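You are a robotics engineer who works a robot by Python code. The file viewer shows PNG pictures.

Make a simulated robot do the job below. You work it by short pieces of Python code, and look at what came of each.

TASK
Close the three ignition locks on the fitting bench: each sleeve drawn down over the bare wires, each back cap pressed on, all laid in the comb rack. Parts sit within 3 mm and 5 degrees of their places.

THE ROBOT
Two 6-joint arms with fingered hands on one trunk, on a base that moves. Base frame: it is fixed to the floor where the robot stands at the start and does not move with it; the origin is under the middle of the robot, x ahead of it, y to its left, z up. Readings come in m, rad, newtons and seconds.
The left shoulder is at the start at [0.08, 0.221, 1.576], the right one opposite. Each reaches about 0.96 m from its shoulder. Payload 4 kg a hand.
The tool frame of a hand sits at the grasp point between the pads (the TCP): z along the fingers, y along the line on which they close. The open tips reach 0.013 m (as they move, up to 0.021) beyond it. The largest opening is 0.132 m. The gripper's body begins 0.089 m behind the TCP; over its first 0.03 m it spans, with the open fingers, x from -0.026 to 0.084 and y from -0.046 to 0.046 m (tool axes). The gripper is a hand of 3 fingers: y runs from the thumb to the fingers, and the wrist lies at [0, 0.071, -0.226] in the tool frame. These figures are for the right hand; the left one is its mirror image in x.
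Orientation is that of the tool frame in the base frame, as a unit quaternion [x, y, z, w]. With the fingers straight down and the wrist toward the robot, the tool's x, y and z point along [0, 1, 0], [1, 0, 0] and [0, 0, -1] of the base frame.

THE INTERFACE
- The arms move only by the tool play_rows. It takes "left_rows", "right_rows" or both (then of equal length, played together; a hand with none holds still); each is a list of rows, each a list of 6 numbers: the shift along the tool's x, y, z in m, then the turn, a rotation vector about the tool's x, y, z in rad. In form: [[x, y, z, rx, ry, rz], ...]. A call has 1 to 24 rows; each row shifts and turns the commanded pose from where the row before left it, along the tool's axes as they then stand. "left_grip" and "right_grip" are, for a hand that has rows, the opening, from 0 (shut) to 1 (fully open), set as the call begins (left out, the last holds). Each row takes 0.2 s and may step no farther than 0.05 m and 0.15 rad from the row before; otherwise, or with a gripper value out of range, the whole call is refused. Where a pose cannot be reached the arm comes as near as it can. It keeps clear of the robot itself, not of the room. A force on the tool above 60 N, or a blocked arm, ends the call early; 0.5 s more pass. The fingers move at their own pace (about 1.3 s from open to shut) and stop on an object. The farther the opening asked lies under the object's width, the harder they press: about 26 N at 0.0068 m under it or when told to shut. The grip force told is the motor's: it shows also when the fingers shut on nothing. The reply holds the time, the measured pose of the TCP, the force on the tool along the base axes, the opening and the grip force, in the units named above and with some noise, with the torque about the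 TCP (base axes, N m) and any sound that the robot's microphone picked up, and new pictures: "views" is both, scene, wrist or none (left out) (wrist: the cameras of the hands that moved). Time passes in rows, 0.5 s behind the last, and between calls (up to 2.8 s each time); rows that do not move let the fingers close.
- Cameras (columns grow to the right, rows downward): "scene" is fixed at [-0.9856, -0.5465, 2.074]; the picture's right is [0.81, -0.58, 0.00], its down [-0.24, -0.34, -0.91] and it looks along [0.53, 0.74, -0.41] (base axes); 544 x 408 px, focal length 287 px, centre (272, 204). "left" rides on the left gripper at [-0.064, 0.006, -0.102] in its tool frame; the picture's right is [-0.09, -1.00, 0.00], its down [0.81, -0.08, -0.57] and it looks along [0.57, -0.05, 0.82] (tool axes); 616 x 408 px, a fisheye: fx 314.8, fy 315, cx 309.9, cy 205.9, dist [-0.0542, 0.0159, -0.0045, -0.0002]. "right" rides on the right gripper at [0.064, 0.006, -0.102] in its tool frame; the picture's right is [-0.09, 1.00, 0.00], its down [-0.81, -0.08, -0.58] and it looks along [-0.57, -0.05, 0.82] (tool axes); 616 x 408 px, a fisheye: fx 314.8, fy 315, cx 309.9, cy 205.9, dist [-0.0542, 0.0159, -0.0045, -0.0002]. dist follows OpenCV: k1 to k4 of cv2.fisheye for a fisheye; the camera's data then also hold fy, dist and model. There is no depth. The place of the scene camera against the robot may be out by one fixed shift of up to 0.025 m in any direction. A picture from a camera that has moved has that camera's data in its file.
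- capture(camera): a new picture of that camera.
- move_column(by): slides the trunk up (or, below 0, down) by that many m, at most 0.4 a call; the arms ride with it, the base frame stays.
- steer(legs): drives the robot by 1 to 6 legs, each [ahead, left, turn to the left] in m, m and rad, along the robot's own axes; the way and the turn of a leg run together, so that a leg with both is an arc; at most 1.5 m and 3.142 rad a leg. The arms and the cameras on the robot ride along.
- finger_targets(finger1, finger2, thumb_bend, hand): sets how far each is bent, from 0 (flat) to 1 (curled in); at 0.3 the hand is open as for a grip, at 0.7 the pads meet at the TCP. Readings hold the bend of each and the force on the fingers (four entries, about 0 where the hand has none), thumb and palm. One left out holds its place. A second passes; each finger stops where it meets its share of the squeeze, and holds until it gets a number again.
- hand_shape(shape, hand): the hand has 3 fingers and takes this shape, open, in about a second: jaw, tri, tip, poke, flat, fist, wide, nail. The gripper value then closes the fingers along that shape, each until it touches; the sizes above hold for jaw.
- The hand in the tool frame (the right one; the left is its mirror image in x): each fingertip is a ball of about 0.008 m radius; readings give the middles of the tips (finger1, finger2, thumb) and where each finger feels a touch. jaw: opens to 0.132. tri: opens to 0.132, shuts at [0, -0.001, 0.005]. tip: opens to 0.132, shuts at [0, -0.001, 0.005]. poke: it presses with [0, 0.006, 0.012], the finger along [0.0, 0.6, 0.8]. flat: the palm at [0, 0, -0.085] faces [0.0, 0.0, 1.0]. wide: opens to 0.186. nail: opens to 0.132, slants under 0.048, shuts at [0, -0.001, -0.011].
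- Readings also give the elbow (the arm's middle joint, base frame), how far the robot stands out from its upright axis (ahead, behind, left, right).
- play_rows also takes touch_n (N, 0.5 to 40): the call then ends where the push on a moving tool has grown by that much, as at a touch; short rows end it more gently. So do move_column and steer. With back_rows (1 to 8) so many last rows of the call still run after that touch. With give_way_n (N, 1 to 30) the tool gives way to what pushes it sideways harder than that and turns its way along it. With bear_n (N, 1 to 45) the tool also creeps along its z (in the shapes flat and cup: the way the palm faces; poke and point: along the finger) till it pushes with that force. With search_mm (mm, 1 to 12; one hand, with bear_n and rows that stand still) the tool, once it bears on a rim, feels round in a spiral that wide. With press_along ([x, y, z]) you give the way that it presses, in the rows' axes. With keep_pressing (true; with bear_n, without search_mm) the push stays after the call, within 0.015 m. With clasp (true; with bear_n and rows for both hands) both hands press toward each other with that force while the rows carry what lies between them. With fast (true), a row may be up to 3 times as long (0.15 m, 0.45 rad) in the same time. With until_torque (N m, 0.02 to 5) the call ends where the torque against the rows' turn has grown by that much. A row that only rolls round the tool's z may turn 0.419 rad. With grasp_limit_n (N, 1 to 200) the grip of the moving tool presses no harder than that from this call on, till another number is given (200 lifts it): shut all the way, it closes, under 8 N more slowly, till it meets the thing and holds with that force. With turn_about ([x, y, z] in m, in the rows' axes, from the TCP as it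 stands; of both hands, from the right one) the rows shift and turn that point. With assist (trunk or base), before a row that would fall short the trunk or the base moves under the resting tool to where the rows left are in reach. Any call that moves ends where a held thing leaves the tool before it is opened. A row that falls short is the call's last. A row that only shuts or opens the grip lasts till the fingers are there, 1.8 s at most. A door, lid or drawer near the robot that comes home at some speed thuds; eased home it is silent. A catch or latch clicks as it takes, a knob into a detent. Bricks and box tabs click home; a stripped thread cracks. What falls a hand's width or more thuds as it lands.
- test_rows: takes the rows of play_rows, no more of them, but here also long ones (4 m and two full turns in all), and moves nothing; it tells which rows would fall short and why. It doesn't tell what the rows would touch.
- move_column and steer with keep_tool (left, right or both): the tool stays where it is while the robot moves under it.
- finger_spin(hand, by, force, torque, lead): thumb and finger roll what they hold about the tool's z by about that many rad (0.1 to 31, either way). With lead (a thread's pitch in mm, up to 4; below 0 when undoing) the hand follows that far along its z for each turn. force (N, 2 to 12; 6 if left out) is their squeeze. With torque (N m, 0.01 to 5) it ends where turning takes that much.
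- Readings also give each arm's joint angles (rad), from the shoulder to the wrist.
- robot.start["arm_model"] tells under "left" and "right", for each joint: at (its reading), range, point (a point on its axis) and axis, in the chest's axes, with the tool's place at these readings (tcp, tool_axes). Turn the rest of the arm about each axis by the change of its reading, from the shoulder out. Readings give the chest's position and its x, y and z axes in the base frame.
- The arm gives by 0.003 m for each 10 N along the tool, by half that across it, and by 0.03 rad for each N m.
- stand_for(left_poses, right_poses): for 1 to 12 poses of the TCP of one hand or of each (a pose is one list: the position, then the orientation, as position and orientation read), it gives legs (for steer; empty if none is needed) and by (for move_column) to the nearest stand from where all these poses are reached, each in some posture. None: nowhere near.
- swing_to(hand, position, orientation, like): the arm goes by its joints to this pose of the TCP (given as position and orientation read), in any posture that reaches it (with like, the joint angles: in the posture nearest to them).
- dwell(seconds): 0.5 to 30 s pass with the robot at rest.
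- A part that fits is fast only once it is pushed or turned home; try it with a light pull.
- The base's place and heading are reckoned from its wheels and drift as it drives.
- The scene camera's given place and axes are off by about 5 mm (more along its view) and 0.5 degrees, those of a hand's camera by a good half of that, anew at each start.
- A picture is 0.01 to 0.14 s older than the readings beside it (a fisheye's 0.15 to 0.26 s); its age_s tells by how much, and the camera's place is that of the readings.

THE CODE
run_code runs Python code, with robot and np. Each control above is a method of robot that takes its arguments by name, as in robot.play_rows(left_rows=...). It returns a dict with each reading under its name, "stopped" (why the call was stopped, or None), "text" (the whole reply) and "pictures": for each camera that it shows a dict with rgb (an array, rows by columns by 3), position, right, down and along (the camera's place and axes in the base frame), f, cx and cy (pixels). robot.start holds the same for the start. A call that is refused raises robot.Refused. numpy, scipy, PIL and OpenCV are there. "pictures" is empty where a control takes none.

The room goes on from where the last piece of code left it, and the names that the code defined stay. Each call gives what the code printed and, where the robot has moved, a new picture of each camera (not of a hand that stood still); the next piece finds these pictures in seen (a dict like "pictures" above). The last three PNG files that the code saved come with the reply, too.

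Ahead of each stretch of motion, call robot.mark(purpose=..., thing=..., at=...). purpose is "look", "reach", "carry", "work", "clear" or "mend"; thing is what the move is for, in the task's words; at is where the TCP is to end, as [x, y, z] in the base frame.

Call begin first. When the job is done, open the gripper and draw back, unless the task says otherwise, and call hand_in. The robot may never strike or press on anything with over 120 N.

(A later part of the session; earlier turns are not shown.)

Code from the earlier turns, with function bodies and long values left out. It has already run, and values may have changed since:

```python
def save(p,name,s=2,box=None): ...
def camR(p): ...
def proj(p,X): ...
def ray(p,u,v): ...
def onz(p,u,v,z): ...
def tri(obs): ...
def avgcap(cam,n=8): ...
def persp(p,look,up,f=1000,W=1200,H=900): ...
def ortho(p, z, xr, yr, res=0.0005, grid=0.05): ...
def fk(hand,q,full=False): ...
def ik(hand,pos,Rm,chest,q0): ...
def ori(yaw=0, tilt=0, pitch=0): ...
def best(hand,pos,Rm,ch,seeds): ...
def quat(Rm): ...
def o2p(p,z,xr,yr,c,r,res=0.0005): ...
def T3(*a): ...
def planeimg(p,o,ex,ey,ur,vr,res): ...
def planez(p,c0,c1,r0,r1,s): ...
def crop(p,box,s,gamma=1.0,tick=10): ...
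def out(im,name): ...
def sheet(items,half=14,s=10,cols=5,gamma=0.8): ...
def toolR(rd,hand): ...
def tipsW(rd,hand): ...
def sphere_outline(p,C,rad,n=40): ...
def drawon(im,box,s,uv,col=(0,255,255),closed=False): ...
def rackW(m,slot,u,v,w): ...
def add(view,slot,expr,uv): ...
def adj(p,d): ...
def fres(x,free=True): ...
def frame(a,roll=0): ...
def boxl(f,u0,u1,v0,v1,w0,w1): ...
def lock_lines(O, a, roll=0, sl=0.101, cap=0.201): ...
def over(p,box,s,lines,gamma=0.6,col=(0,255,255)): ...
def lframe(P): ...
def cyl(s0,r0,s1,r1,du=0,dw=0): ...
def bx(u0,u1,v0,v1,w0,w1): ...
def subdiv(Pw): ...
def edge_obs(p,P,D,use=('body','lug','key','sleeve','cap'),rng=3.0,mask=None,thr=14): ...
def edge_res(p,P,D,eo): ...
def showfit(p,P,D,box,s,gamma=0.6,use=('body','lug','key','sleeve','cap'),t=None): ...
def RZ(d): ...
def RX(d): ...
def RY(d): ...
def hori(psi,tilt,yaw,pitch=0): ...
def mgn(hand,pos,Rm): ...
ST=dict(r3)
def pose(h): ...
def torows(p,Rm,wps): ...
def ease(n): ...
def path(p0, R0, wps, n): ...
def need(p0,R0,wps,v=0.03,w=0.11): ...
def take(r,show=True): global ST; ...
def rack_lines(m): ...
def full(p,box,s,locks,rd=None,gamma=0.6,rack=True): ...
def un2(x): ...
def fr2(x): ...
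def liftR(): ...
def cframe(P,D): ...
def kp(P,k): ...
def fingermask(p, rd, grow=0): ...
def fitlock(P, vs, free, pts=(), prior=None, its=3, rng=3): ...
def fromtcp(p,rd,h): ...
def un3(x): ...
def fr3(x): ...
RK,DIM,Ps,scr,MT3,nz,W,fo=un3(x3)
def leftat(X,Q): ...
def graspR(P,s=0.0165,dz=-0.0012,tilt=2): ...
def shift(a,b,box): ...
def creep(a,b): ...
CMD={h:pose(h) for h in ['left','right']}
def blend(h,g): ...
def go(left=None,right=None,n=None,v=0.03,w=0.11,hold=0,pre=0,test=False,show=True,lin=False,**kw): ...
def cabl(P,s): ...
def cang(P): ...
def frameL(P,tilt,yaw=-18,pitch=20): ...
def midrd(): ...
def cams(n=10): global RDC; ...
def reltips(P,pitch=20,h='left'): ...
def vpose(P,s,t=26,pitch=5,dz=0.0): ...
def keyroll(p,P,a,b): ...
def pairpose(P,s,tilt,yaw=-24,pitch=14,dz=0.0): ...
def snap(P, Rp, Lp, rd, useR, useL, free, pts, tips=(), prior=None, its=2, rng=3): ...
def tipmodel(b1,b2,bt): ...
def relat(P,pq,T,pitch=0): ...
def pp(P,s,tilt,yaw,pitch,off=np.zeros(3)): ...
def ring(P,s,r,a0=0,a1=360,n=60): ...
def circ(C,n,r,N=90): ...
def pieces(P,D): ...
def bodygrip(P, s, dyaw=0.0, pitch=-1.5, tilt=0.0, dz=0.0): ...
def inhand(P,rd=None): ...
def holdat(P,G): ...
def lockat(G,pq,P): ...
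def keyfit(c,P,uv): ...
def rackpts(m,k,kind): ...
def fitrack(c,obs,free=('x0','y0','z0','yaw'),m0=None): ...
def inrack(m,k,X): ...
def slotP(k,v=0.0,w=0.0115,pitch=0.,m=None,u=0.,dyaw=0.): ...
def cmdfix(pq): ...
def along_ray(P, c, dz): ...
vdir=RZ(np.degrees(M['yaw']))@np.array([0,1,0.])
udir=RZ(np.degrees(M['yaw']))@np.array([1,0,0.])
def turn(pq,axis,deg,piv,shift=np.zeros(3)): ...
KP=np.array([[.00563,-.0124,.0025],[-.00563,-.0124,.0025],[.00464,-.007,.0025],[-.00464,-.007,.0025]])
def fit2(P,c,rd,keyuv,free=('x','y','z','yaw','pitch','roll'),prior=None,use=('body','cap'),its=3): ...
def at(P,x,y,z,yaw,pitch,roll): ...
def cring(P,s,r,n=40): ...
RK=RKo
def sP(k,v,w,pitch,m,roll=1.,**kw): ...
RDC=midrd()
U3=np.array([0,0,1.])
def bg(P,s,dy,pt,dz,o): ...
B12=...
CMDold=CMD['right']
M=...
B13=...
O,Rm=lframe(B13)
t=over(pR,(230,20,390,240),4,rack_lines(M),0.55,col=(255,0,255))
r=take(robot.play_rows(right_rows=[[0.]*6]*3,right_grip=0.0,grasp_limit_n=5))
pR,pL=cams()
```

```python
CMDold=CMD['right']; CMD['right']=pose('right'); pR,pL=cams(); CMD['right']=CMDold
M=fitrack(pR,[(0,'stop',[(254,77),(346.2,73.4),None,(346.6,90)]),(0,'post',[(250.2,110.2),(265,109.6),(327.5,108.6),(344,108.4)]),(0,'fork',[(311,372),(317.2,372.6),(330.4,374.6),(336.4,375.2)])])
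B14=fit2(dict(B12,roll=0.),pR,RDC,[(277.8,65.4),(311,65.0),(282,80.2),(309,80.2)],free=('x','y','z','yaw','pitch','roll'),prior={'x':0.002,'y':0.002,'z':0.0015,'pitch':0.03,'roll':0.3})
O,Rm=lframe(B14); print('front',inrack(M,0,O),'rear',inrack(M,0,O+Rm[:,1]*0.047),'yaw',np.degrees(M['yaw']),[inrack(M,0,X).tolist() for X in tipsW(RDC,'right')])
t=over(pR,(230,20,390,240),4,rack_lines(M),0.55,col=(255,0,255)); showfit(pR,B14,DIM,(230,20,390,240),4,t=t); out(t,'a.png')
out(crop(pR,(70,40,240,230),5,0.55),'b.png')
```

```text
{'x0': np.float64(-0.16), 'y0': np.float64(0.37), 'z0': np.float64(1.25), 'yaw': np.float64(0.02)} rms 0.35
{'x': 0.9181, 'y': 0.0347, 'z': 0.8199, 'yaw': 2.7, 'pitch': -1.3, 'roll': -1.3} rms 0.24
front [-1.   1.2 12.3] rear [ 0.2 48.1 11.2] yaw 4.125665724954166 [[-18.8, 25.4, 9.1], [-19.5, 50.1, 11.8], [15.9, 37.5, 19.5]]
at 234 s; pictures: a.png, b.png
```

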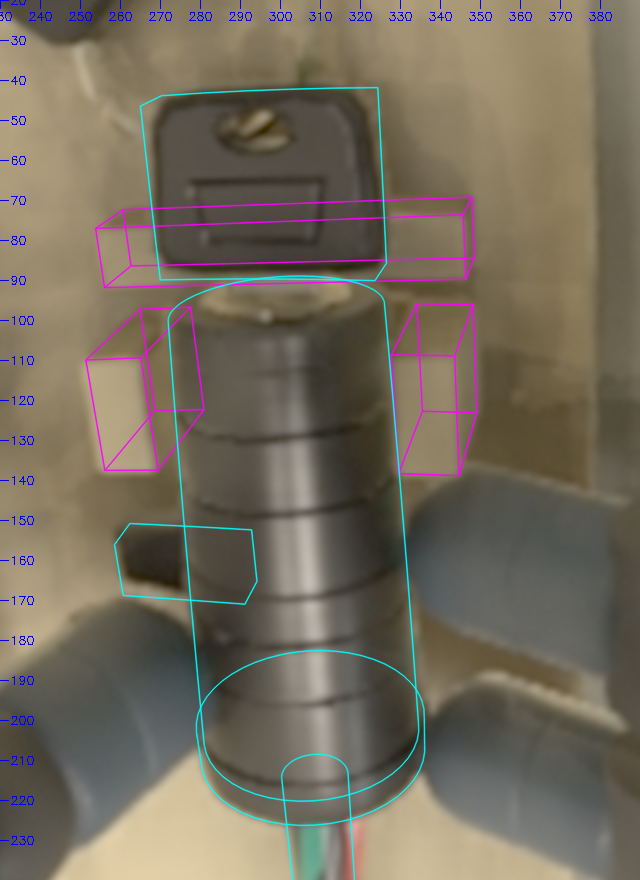

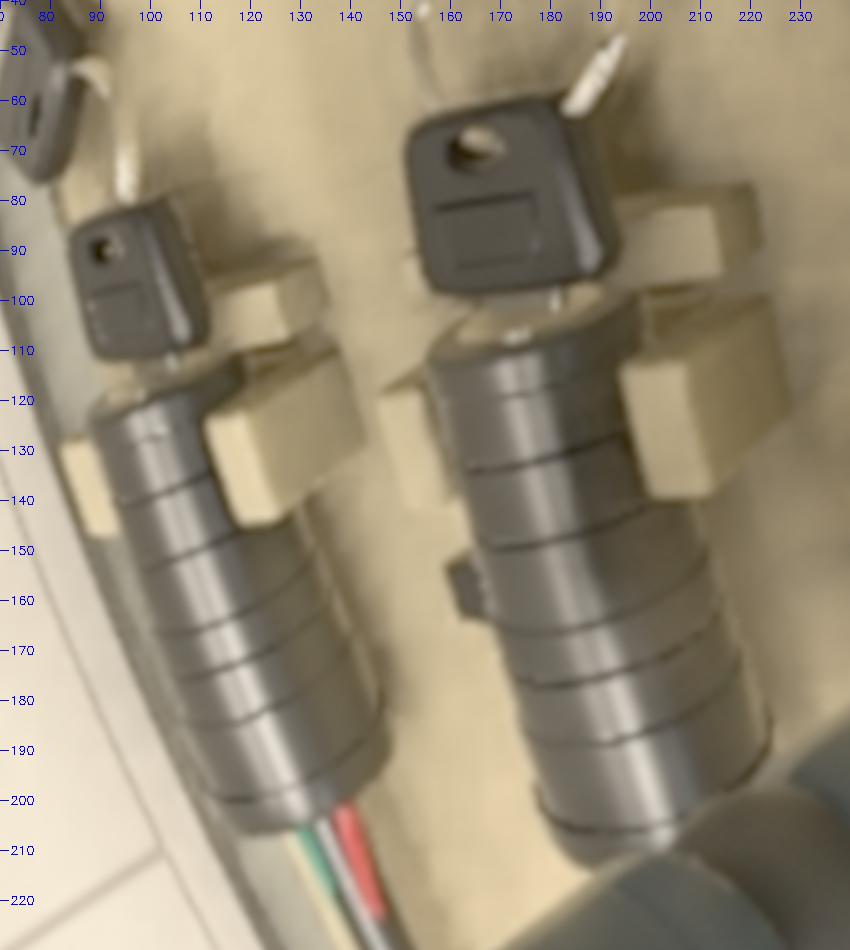

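```python
robot.mark(purpose='clear',thing='ignition lock B',at=CMD['right'][0].tolist())
r=take(robot.play_rows(right_rows=[[0.]*6],right_grip=0.215))
print(r.get('right_touch'),[inrack(M,0,X).tolist() for X in tipsW(ST,'right')])
pR,pL=cams()
out(crop(pR,(230,20,390,240),4,0.55),'a.png')
out(crop(pR,(255,30,335,110),10,0.5),'b.png')
out(crop(pR,(290,280,370,400),7,0.7),'c.png')
```

```text
t 234.8 stopped: None ["right joints allow a turn about the tool's z of: [5.934, -0.175]"]
  left [0.7971, 0.1634, 0.9598] F [0.0, 0.1, 0.6] T [-0.01, 0.01, 0.0] gap 0.0363 grip 0.0 ff [0.0, 0.1, 0.1, 0.0, 0.0, 0.0] bend [0.59, 0.59, 0.59]
  right [0.9128, 0.0712, 0.8245] F [-0.7, 0.0, 0.5] T [-0.03, -0.03, -0.01] gap 0.0293 grip 0.0 ff [0.0, 0.0, 0.0, 0.0, 0.1, 0.1] bend [0.62, 0.62, 0.61]
None [[-23.0, 26.4, 6.9], [-23.9, 49.9, 7.5], [19.3, 38.1, 18.5]]
at 235 s; pictures: scene, right, a.png, b.png, c.png
```

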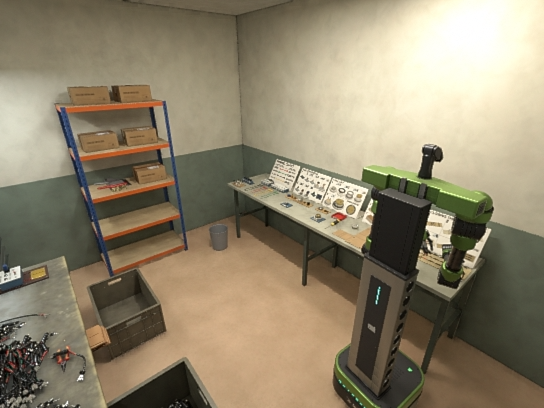

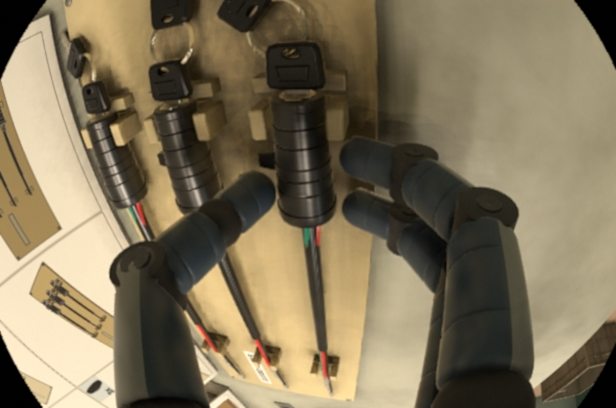

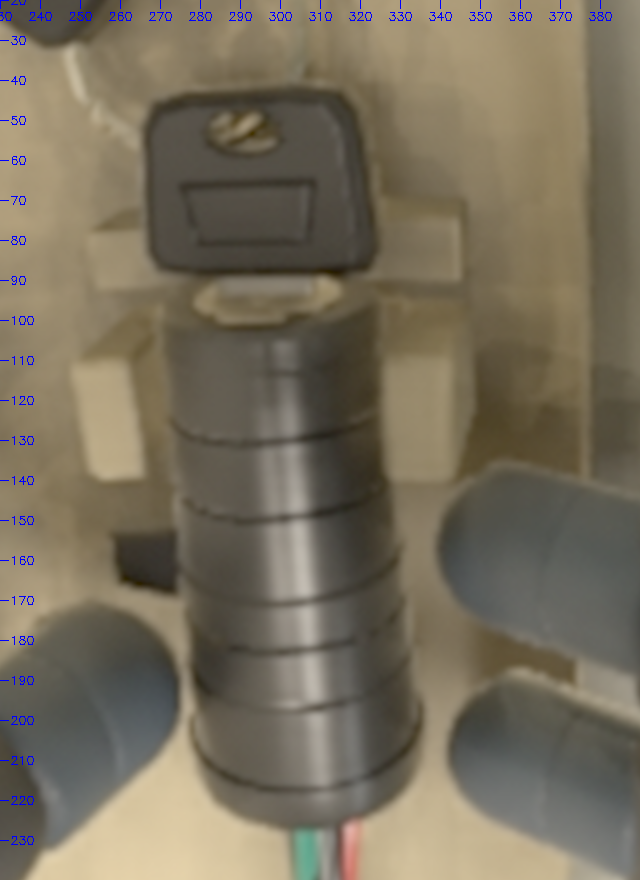

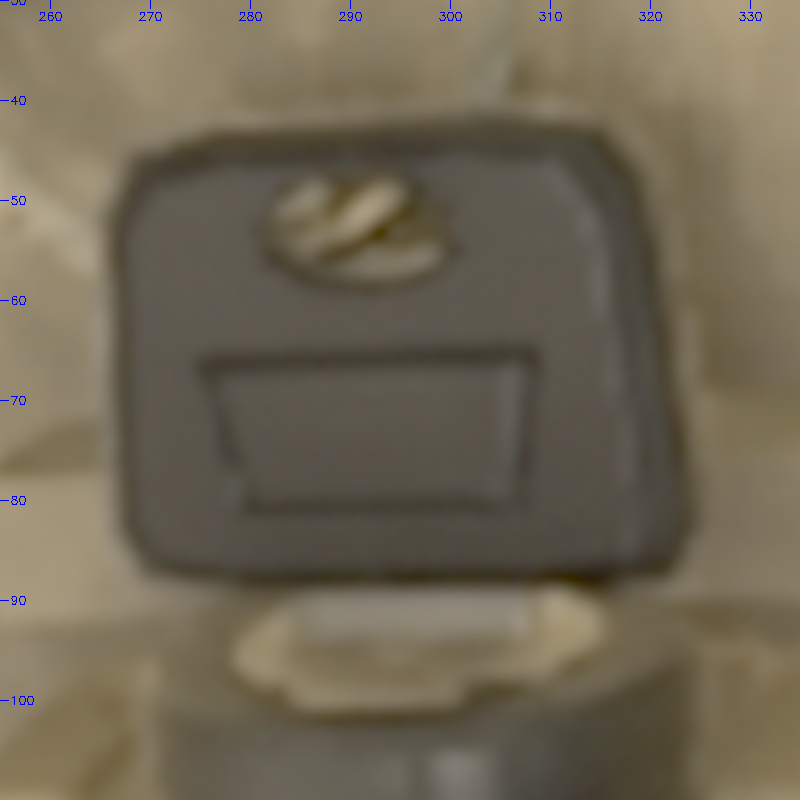

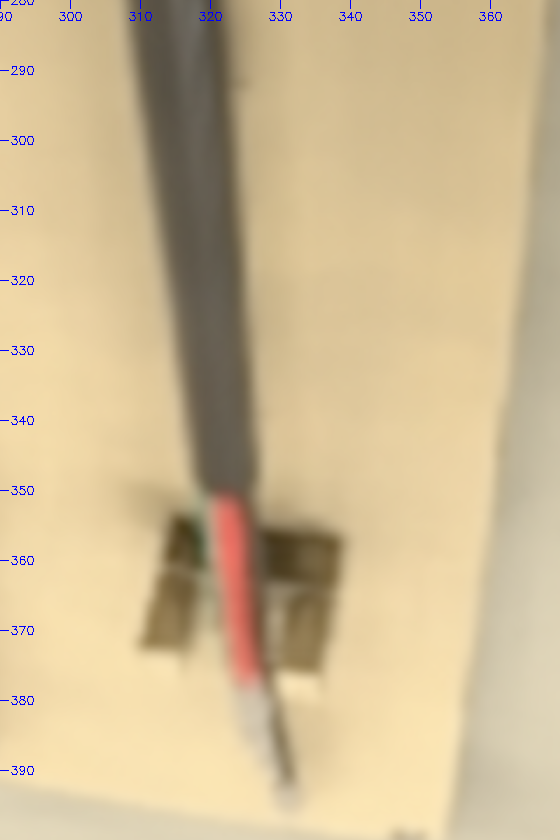

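```python
CMD['right']=pose('right'); p0,Q0=CMD['right']
w=[(p0+udir*0.001+U3*0.02,Q0),(p0+udir*0.003+U3*0.04,Q0),(p0+udir*0.018+U3*0.085+vdir*0.003,Q0)]
robot.mark(purpose='clear',thing='ignition lock B',at=w[-1][0].tolist())
r=go(right=w,n=7)
pR,pL=cams(16)
out(crop(pR,(150,0,400,300),3.5,0.6),'a.png')
out(crop(pL,(340,0,616,200),3.5,0.6),'c.png')
```

```text
t 236.8 stopped: None ["right joints allow a turn about the tool's z of: [1.92, -0.175]"]
  left [0.7972, 0.1634, 0.9597] F [0.7, -0.7, 0.0] T [-0.01, -0.02, 0.0] gap 0.0363 grip 0.0 ff [0.1, 0.1, 0.1, 0.0, 0.0, 0.0] bend [0.59, 0.59, 0.59]
  right [0.9307, 0.0745, 0.9109] F [-0.5, 0.5, -0.2] T [-0.01, -0.01, -0.02] gap 0.0285 grip 0.1 ff [0.0, 0.0, 0.0, 0.1, 0.0, 0.0] bend [0.61, 0.61, 0.61]
  err right [ 0.2 -1.   1.4] [0. 0. 0.]
at 237 s; pictures: scene, right, a.png, c.png
```

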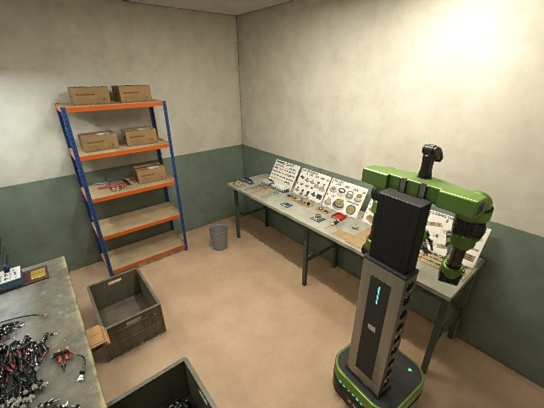

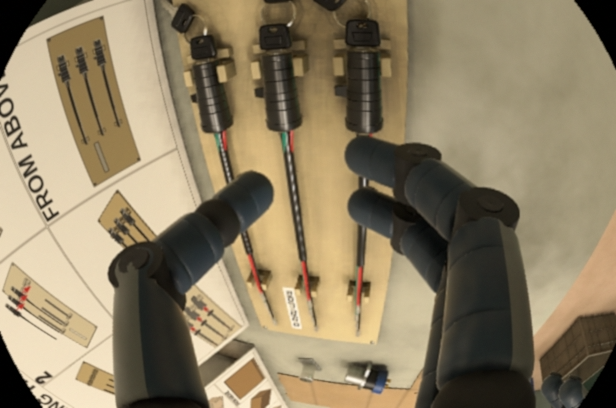

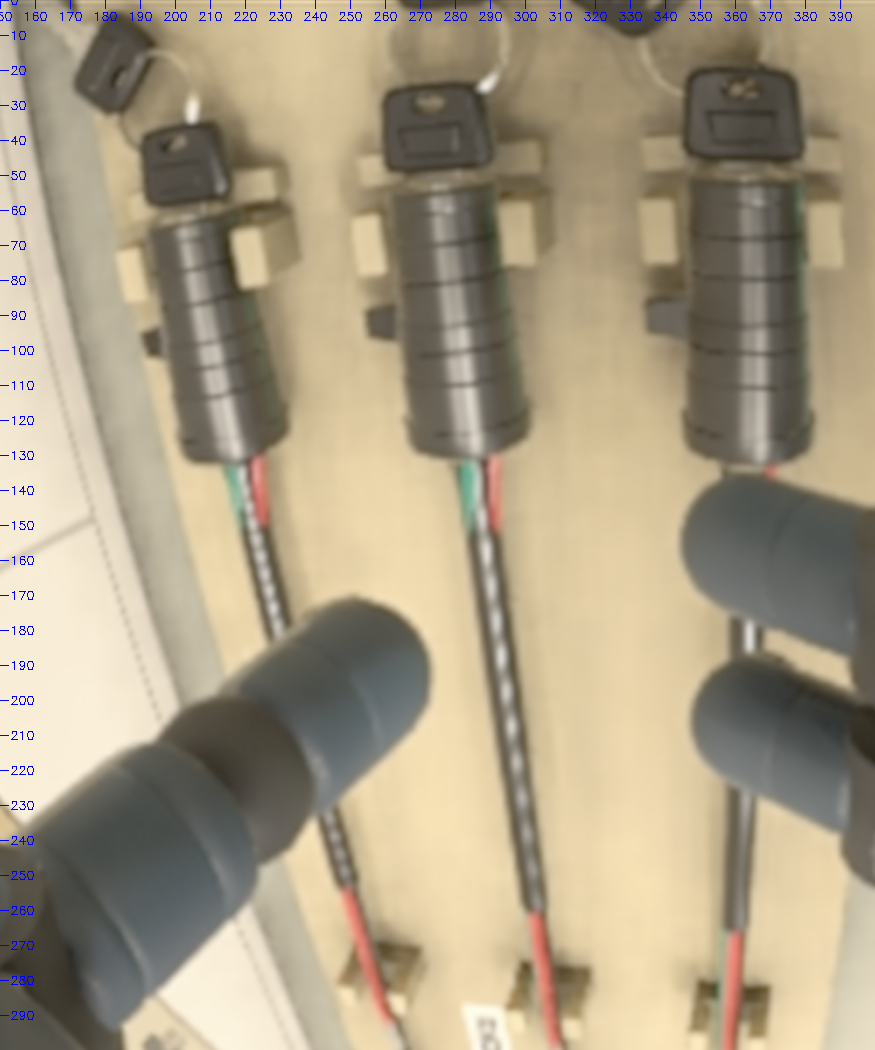

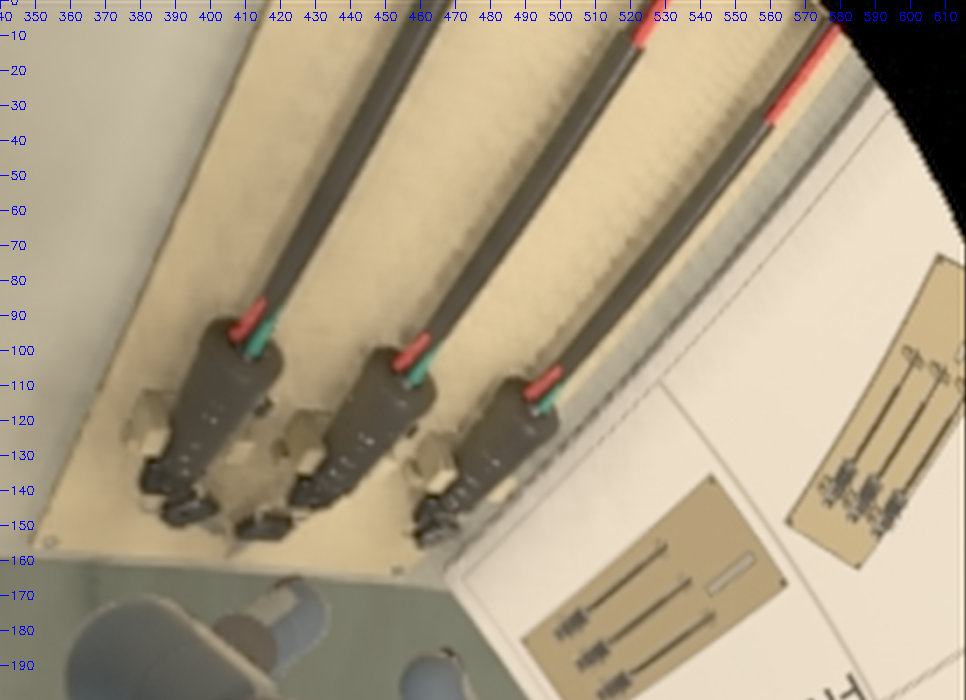

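```python
out(crop(pR,(180,10,400,150),5,0.55),'a.png')
out(crop(pR,(220,220,400,350),5,0.7),'b.png')
im=persp(pR,(95,100),0.5) if False else crop(pR,(35,10,150,195),5,0.8)
out(im,'c.png')
for k in range(3):
    for kind in ('stop','post','fork'): print(k,kind,np.round(proj(pR,np.array(rackpts(RK,k,kind))),1).tolist())
    O,Rm=lframe(slotP(k)); print('  key',np.round(proj(pR,O+KP@Rm.T),1).tolist())
```

```text
0 stop [[333.8, 37.6], [390.3, 38.4], [334.4, 46.8], [390.5, 47.7]]
0 post [[333.6, 56.0], [342.7, 56.0], [381.2, 56.7], [390.4, 57.1]]
0 fork [[347.2, 294.3], [352.2, 294.7], [364.1, 295.8], [369.0, 296.3]]
  key [[350.9, 28.4], [370.6, 28.6], [353.1, 37.1], [369.2, 37.3]]
1 stop [[252.9, 43.4], [303.9, 38.8], [254.0, 52.0], [304.8, 47.8]]
1 post [[251.1, 60.9], [259.0, 60.1], [293.5, 57.4], [302.1, 57.0]]
1 fork [[294.9, 288.1], [299.6, 288.8], [311.0, 290.2], [315.8, 290.8]]
  key [[264.5, 33.6], [282.0, 31.8], [267.0, 41.5], [281.4, 40.1]]
2 stop [[186.9, 54.3], [227.7, 46.9], [188.3, 61.9], [229.0, 55.1]]
2 post [[184.4, 70.5], [190.5, 69.4], [217.8, 65.0], [224.8, 64.0]]
2 fork [[246.6, 280.9], [250.9, 281.6], [261.2, 283.3], [265.6, 283.9]]
  key [[193.2, 45.2], [207.0, 42.4], [195.7, 52.2], [207.0, 50.1]]
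at 237 s; pictures: a.png, b.png, c.png
```

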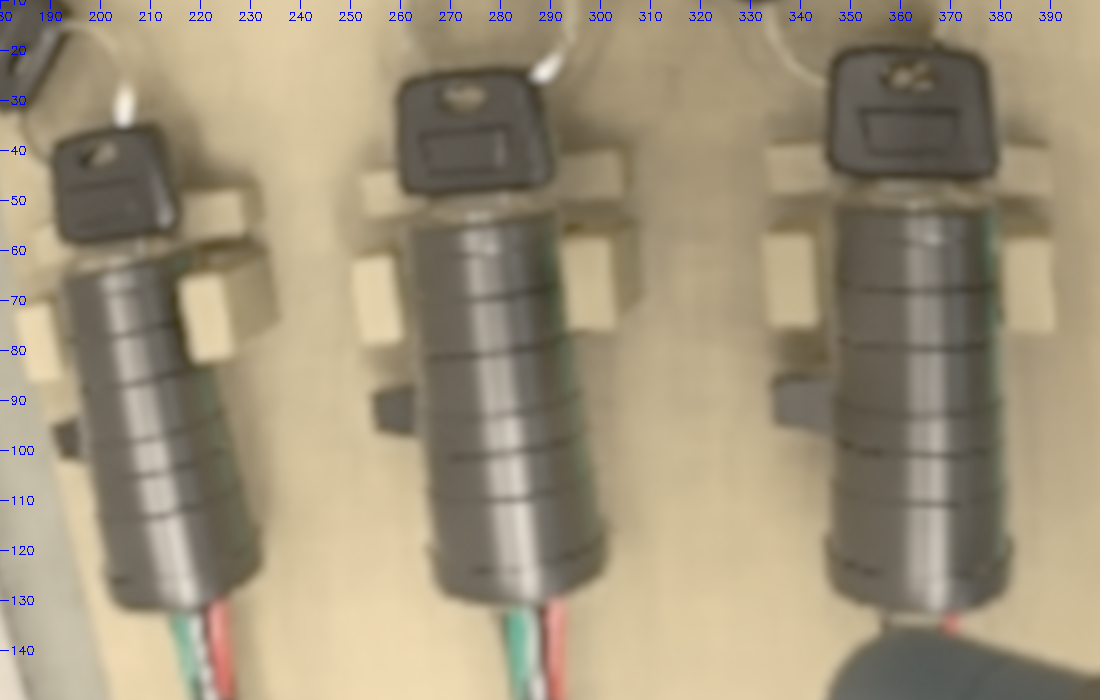

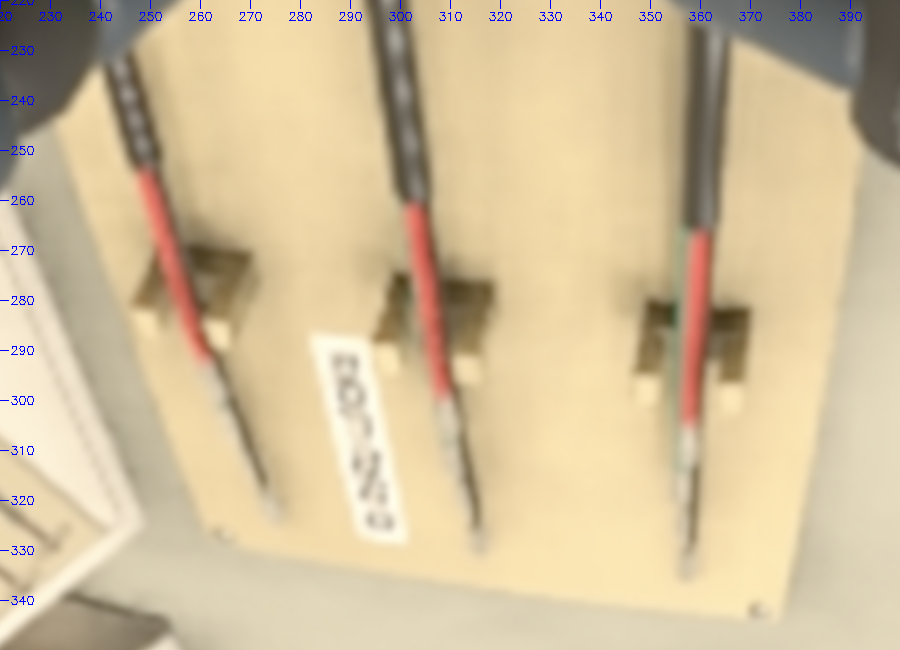

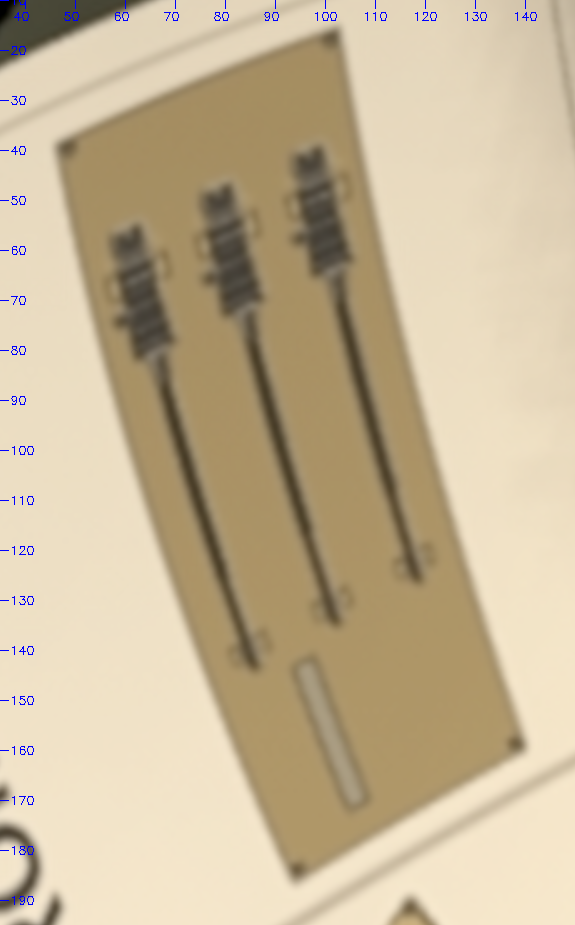

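```python
Mf=fitrack(pR,[(0,'stop',[(333,38.8),(390.2,39.6),(333.8,48),(390.2,49)]),(0,'post',[(332.8,56.8),(342.2,56.6),(380.8,57.2),(390.2,57.6)]),(0,'fork',[(347,294.8),(352,295.2),(363.8,296.4),(368.6,296.8)]),
 (1,'stop',[(252.2,44.6),(304,40),(253.4,53),(305,48.8)]),(1,'post',[(250.4,61.8),(258.6,60.8),(292.6,57.8),(302,57.2)]),(1,'fork',[(294.8,288.6),(299.6,289),(311,290.4),(315.8,291)]),
 (2,'stop',[(186.4,55.4),(227.8,48),None,(229,56)]),(2,'post',[(183.4,71.2),(190.2,70),(216,65.6),(224.4,64.4)]),(2,'fork',[(246.4,281),(251,281.8),(261.2,283.4),(265.6,284)])])
keys={0:[(351.6,31.8),(371.8,32.2),(354.4,40.6),(370.6,41)],1:[(263.6,36.6),(281.6,35.2),(266.4,44.6),(281,43.4)],2:[(192.8,47.8),(206.8,45.2),(195.2,54.8),(207,52.6)]}
ends={0:(360.2,266),1:(302.6,260.2),2:(249,253.6)}
FIN={}
for k in range(3):
    P=fit2(dict(slotP(k,0.002,0.0115,0,Mf)),pR,RDC,keys[k],free=('x','y','z','yaw','pitch','roll'),prior={'x':0.003,'y':0.003,'z':0.0007,'pitch':0.02,'roll':0.3}); FIN[k]=P
    O,Rm=lframe(P); E=onz(pR,*ends[k],Mf['z0']+0.0095)
    print('slot',k,'front',inrack(Mf,k,O),'rear',inrack(Mf,k,O+Rm[:,1]*0.047),'sleeve end',inrack(Mf,k,E))
t=over(pR,(180,10,400,150),5,rack_lines(Mf),0.55,col=(255,0,255))
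for k in range(3): showfit(pR,FIN[k],DIM,(180,10,400,150),5,t=t)
out(t,'a.png')
```

```text
{'x0': np.float64(0.25), 'y0': np.float64(0.52), 'z0': np.float64(0.18), 'yaw': np.float64(0.03)} rms 0.33
{'x': 0.9186, 'y': 0.0354, 'z': 0.8181, 'yaw': 3.5, 'pitch': -0.1, 'roll': 0.3} rms 0.37
slot 0 front [-0.8  1.7 11.5] rear [-0.3 48.7 11.4] sleeve end [  0.1 185.9   9.5]
{'x': 0.9721, 'y': 0.039, 'z': 0.8181, 'yaw': 3.8, 'pitch': -0.5, 'roll': 3.0} rms 0.23
slot 1 front [ 0.5  1.5 11.5] rear [ 0.8 48.5 11.1] sleeve end [  1.4 185.6   9.5]
{'x': 1.024, 'y': 0.0427, 'z': 0.8179, 'yaw': 4.1, 'pitch': -0.1, 'roll': 1.8} rms 0.25
slot 2 front [ 0.1  1.5 11.4] rear [ 0.2 48.5 11.3] sleeve end [  3.3 185.5   9.5]
at 237 s; pictures: a.png
```

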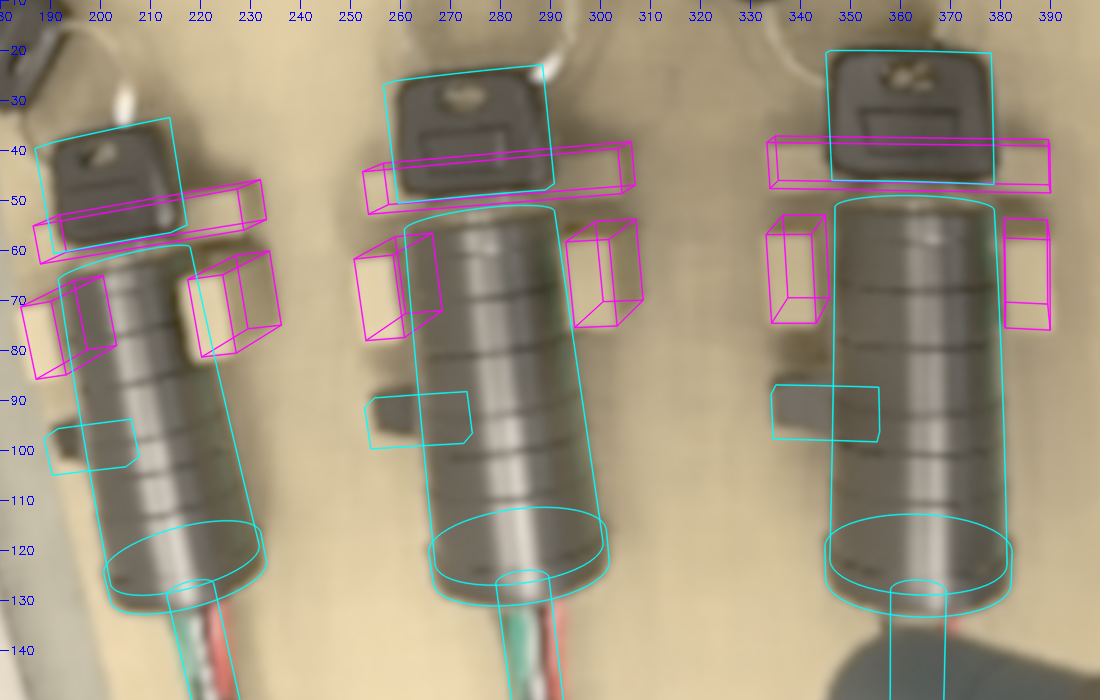

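```python
tr=(np.array([0.80,-0.03,1.01]),hori(2,0,0,8)); tl=(np.array([0.74,0.23,1.03]),CMD['left'][1])
print(mgn('right',*tr),mgn('left',*tl))
robot.mark(purpose='clear',thing='the three closed ignition locks in the comb rack',at=tr[0].tolist())
r=go(left=[tl],right=[tr],n=9,left_grip=1.0,right_grip=1.0,grasp_limit_n=200)
pR,pL=cams(12)
out(crop(pR,(60,0,300,330),3,0.65),'a.png')
```

```text
0.0630688418026546 0.11713021152864878
t 239.1 stopped: None ["left joints allow a turn about the tool's z of: [0.0, -1.047]", "right joints allow a turn about the tool's z of: [1.222, 0.0]"]
  left [0.7385, 0.2333, 1.0295] F [0.4, 0.4, -0.1] T [0.0, 0.0, -0.01] gap 0.131 grip 0.0 ff [0.0, 0.1, 0.0, 0.1, 0.1, 0.1] bend [0.3, 0.3, 0.31]
  right [0.8012, -0.0302, 1.0109] F [-0.3, -0.5, 0.3] T [0.01, -0.02, -0.01] gap 0.1321 grip 0.0 ff [0.1, 0.1, 0.1, 0.0, 0.1, 0.0] bend [0.3, 0.3, 0.26]
  err left [-1.5  3.3 -0.5] [-0.09 -0.25  0.  ]
  err right [ 1.2 -0.2  0.9] [ 0.51 -0.1   0.07]
at 239 s; pictures: scene, right, left, a.png
```

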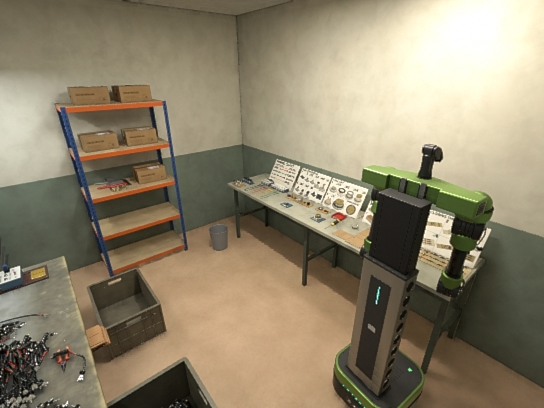

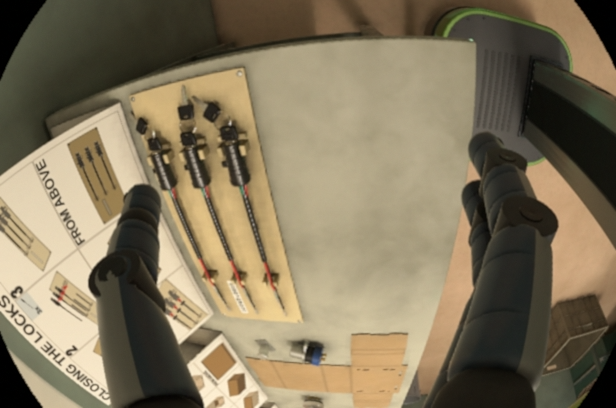

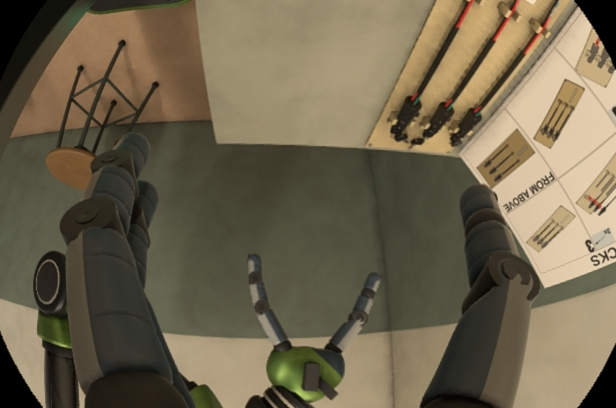

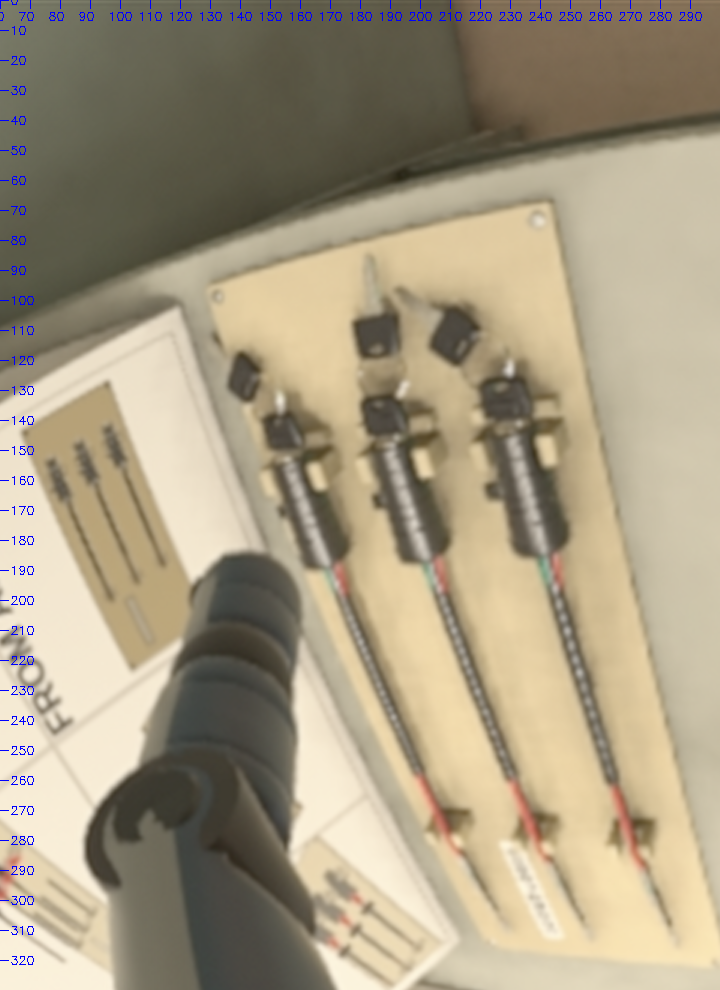

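Request:
hand_in()

```text
Handed in.
```

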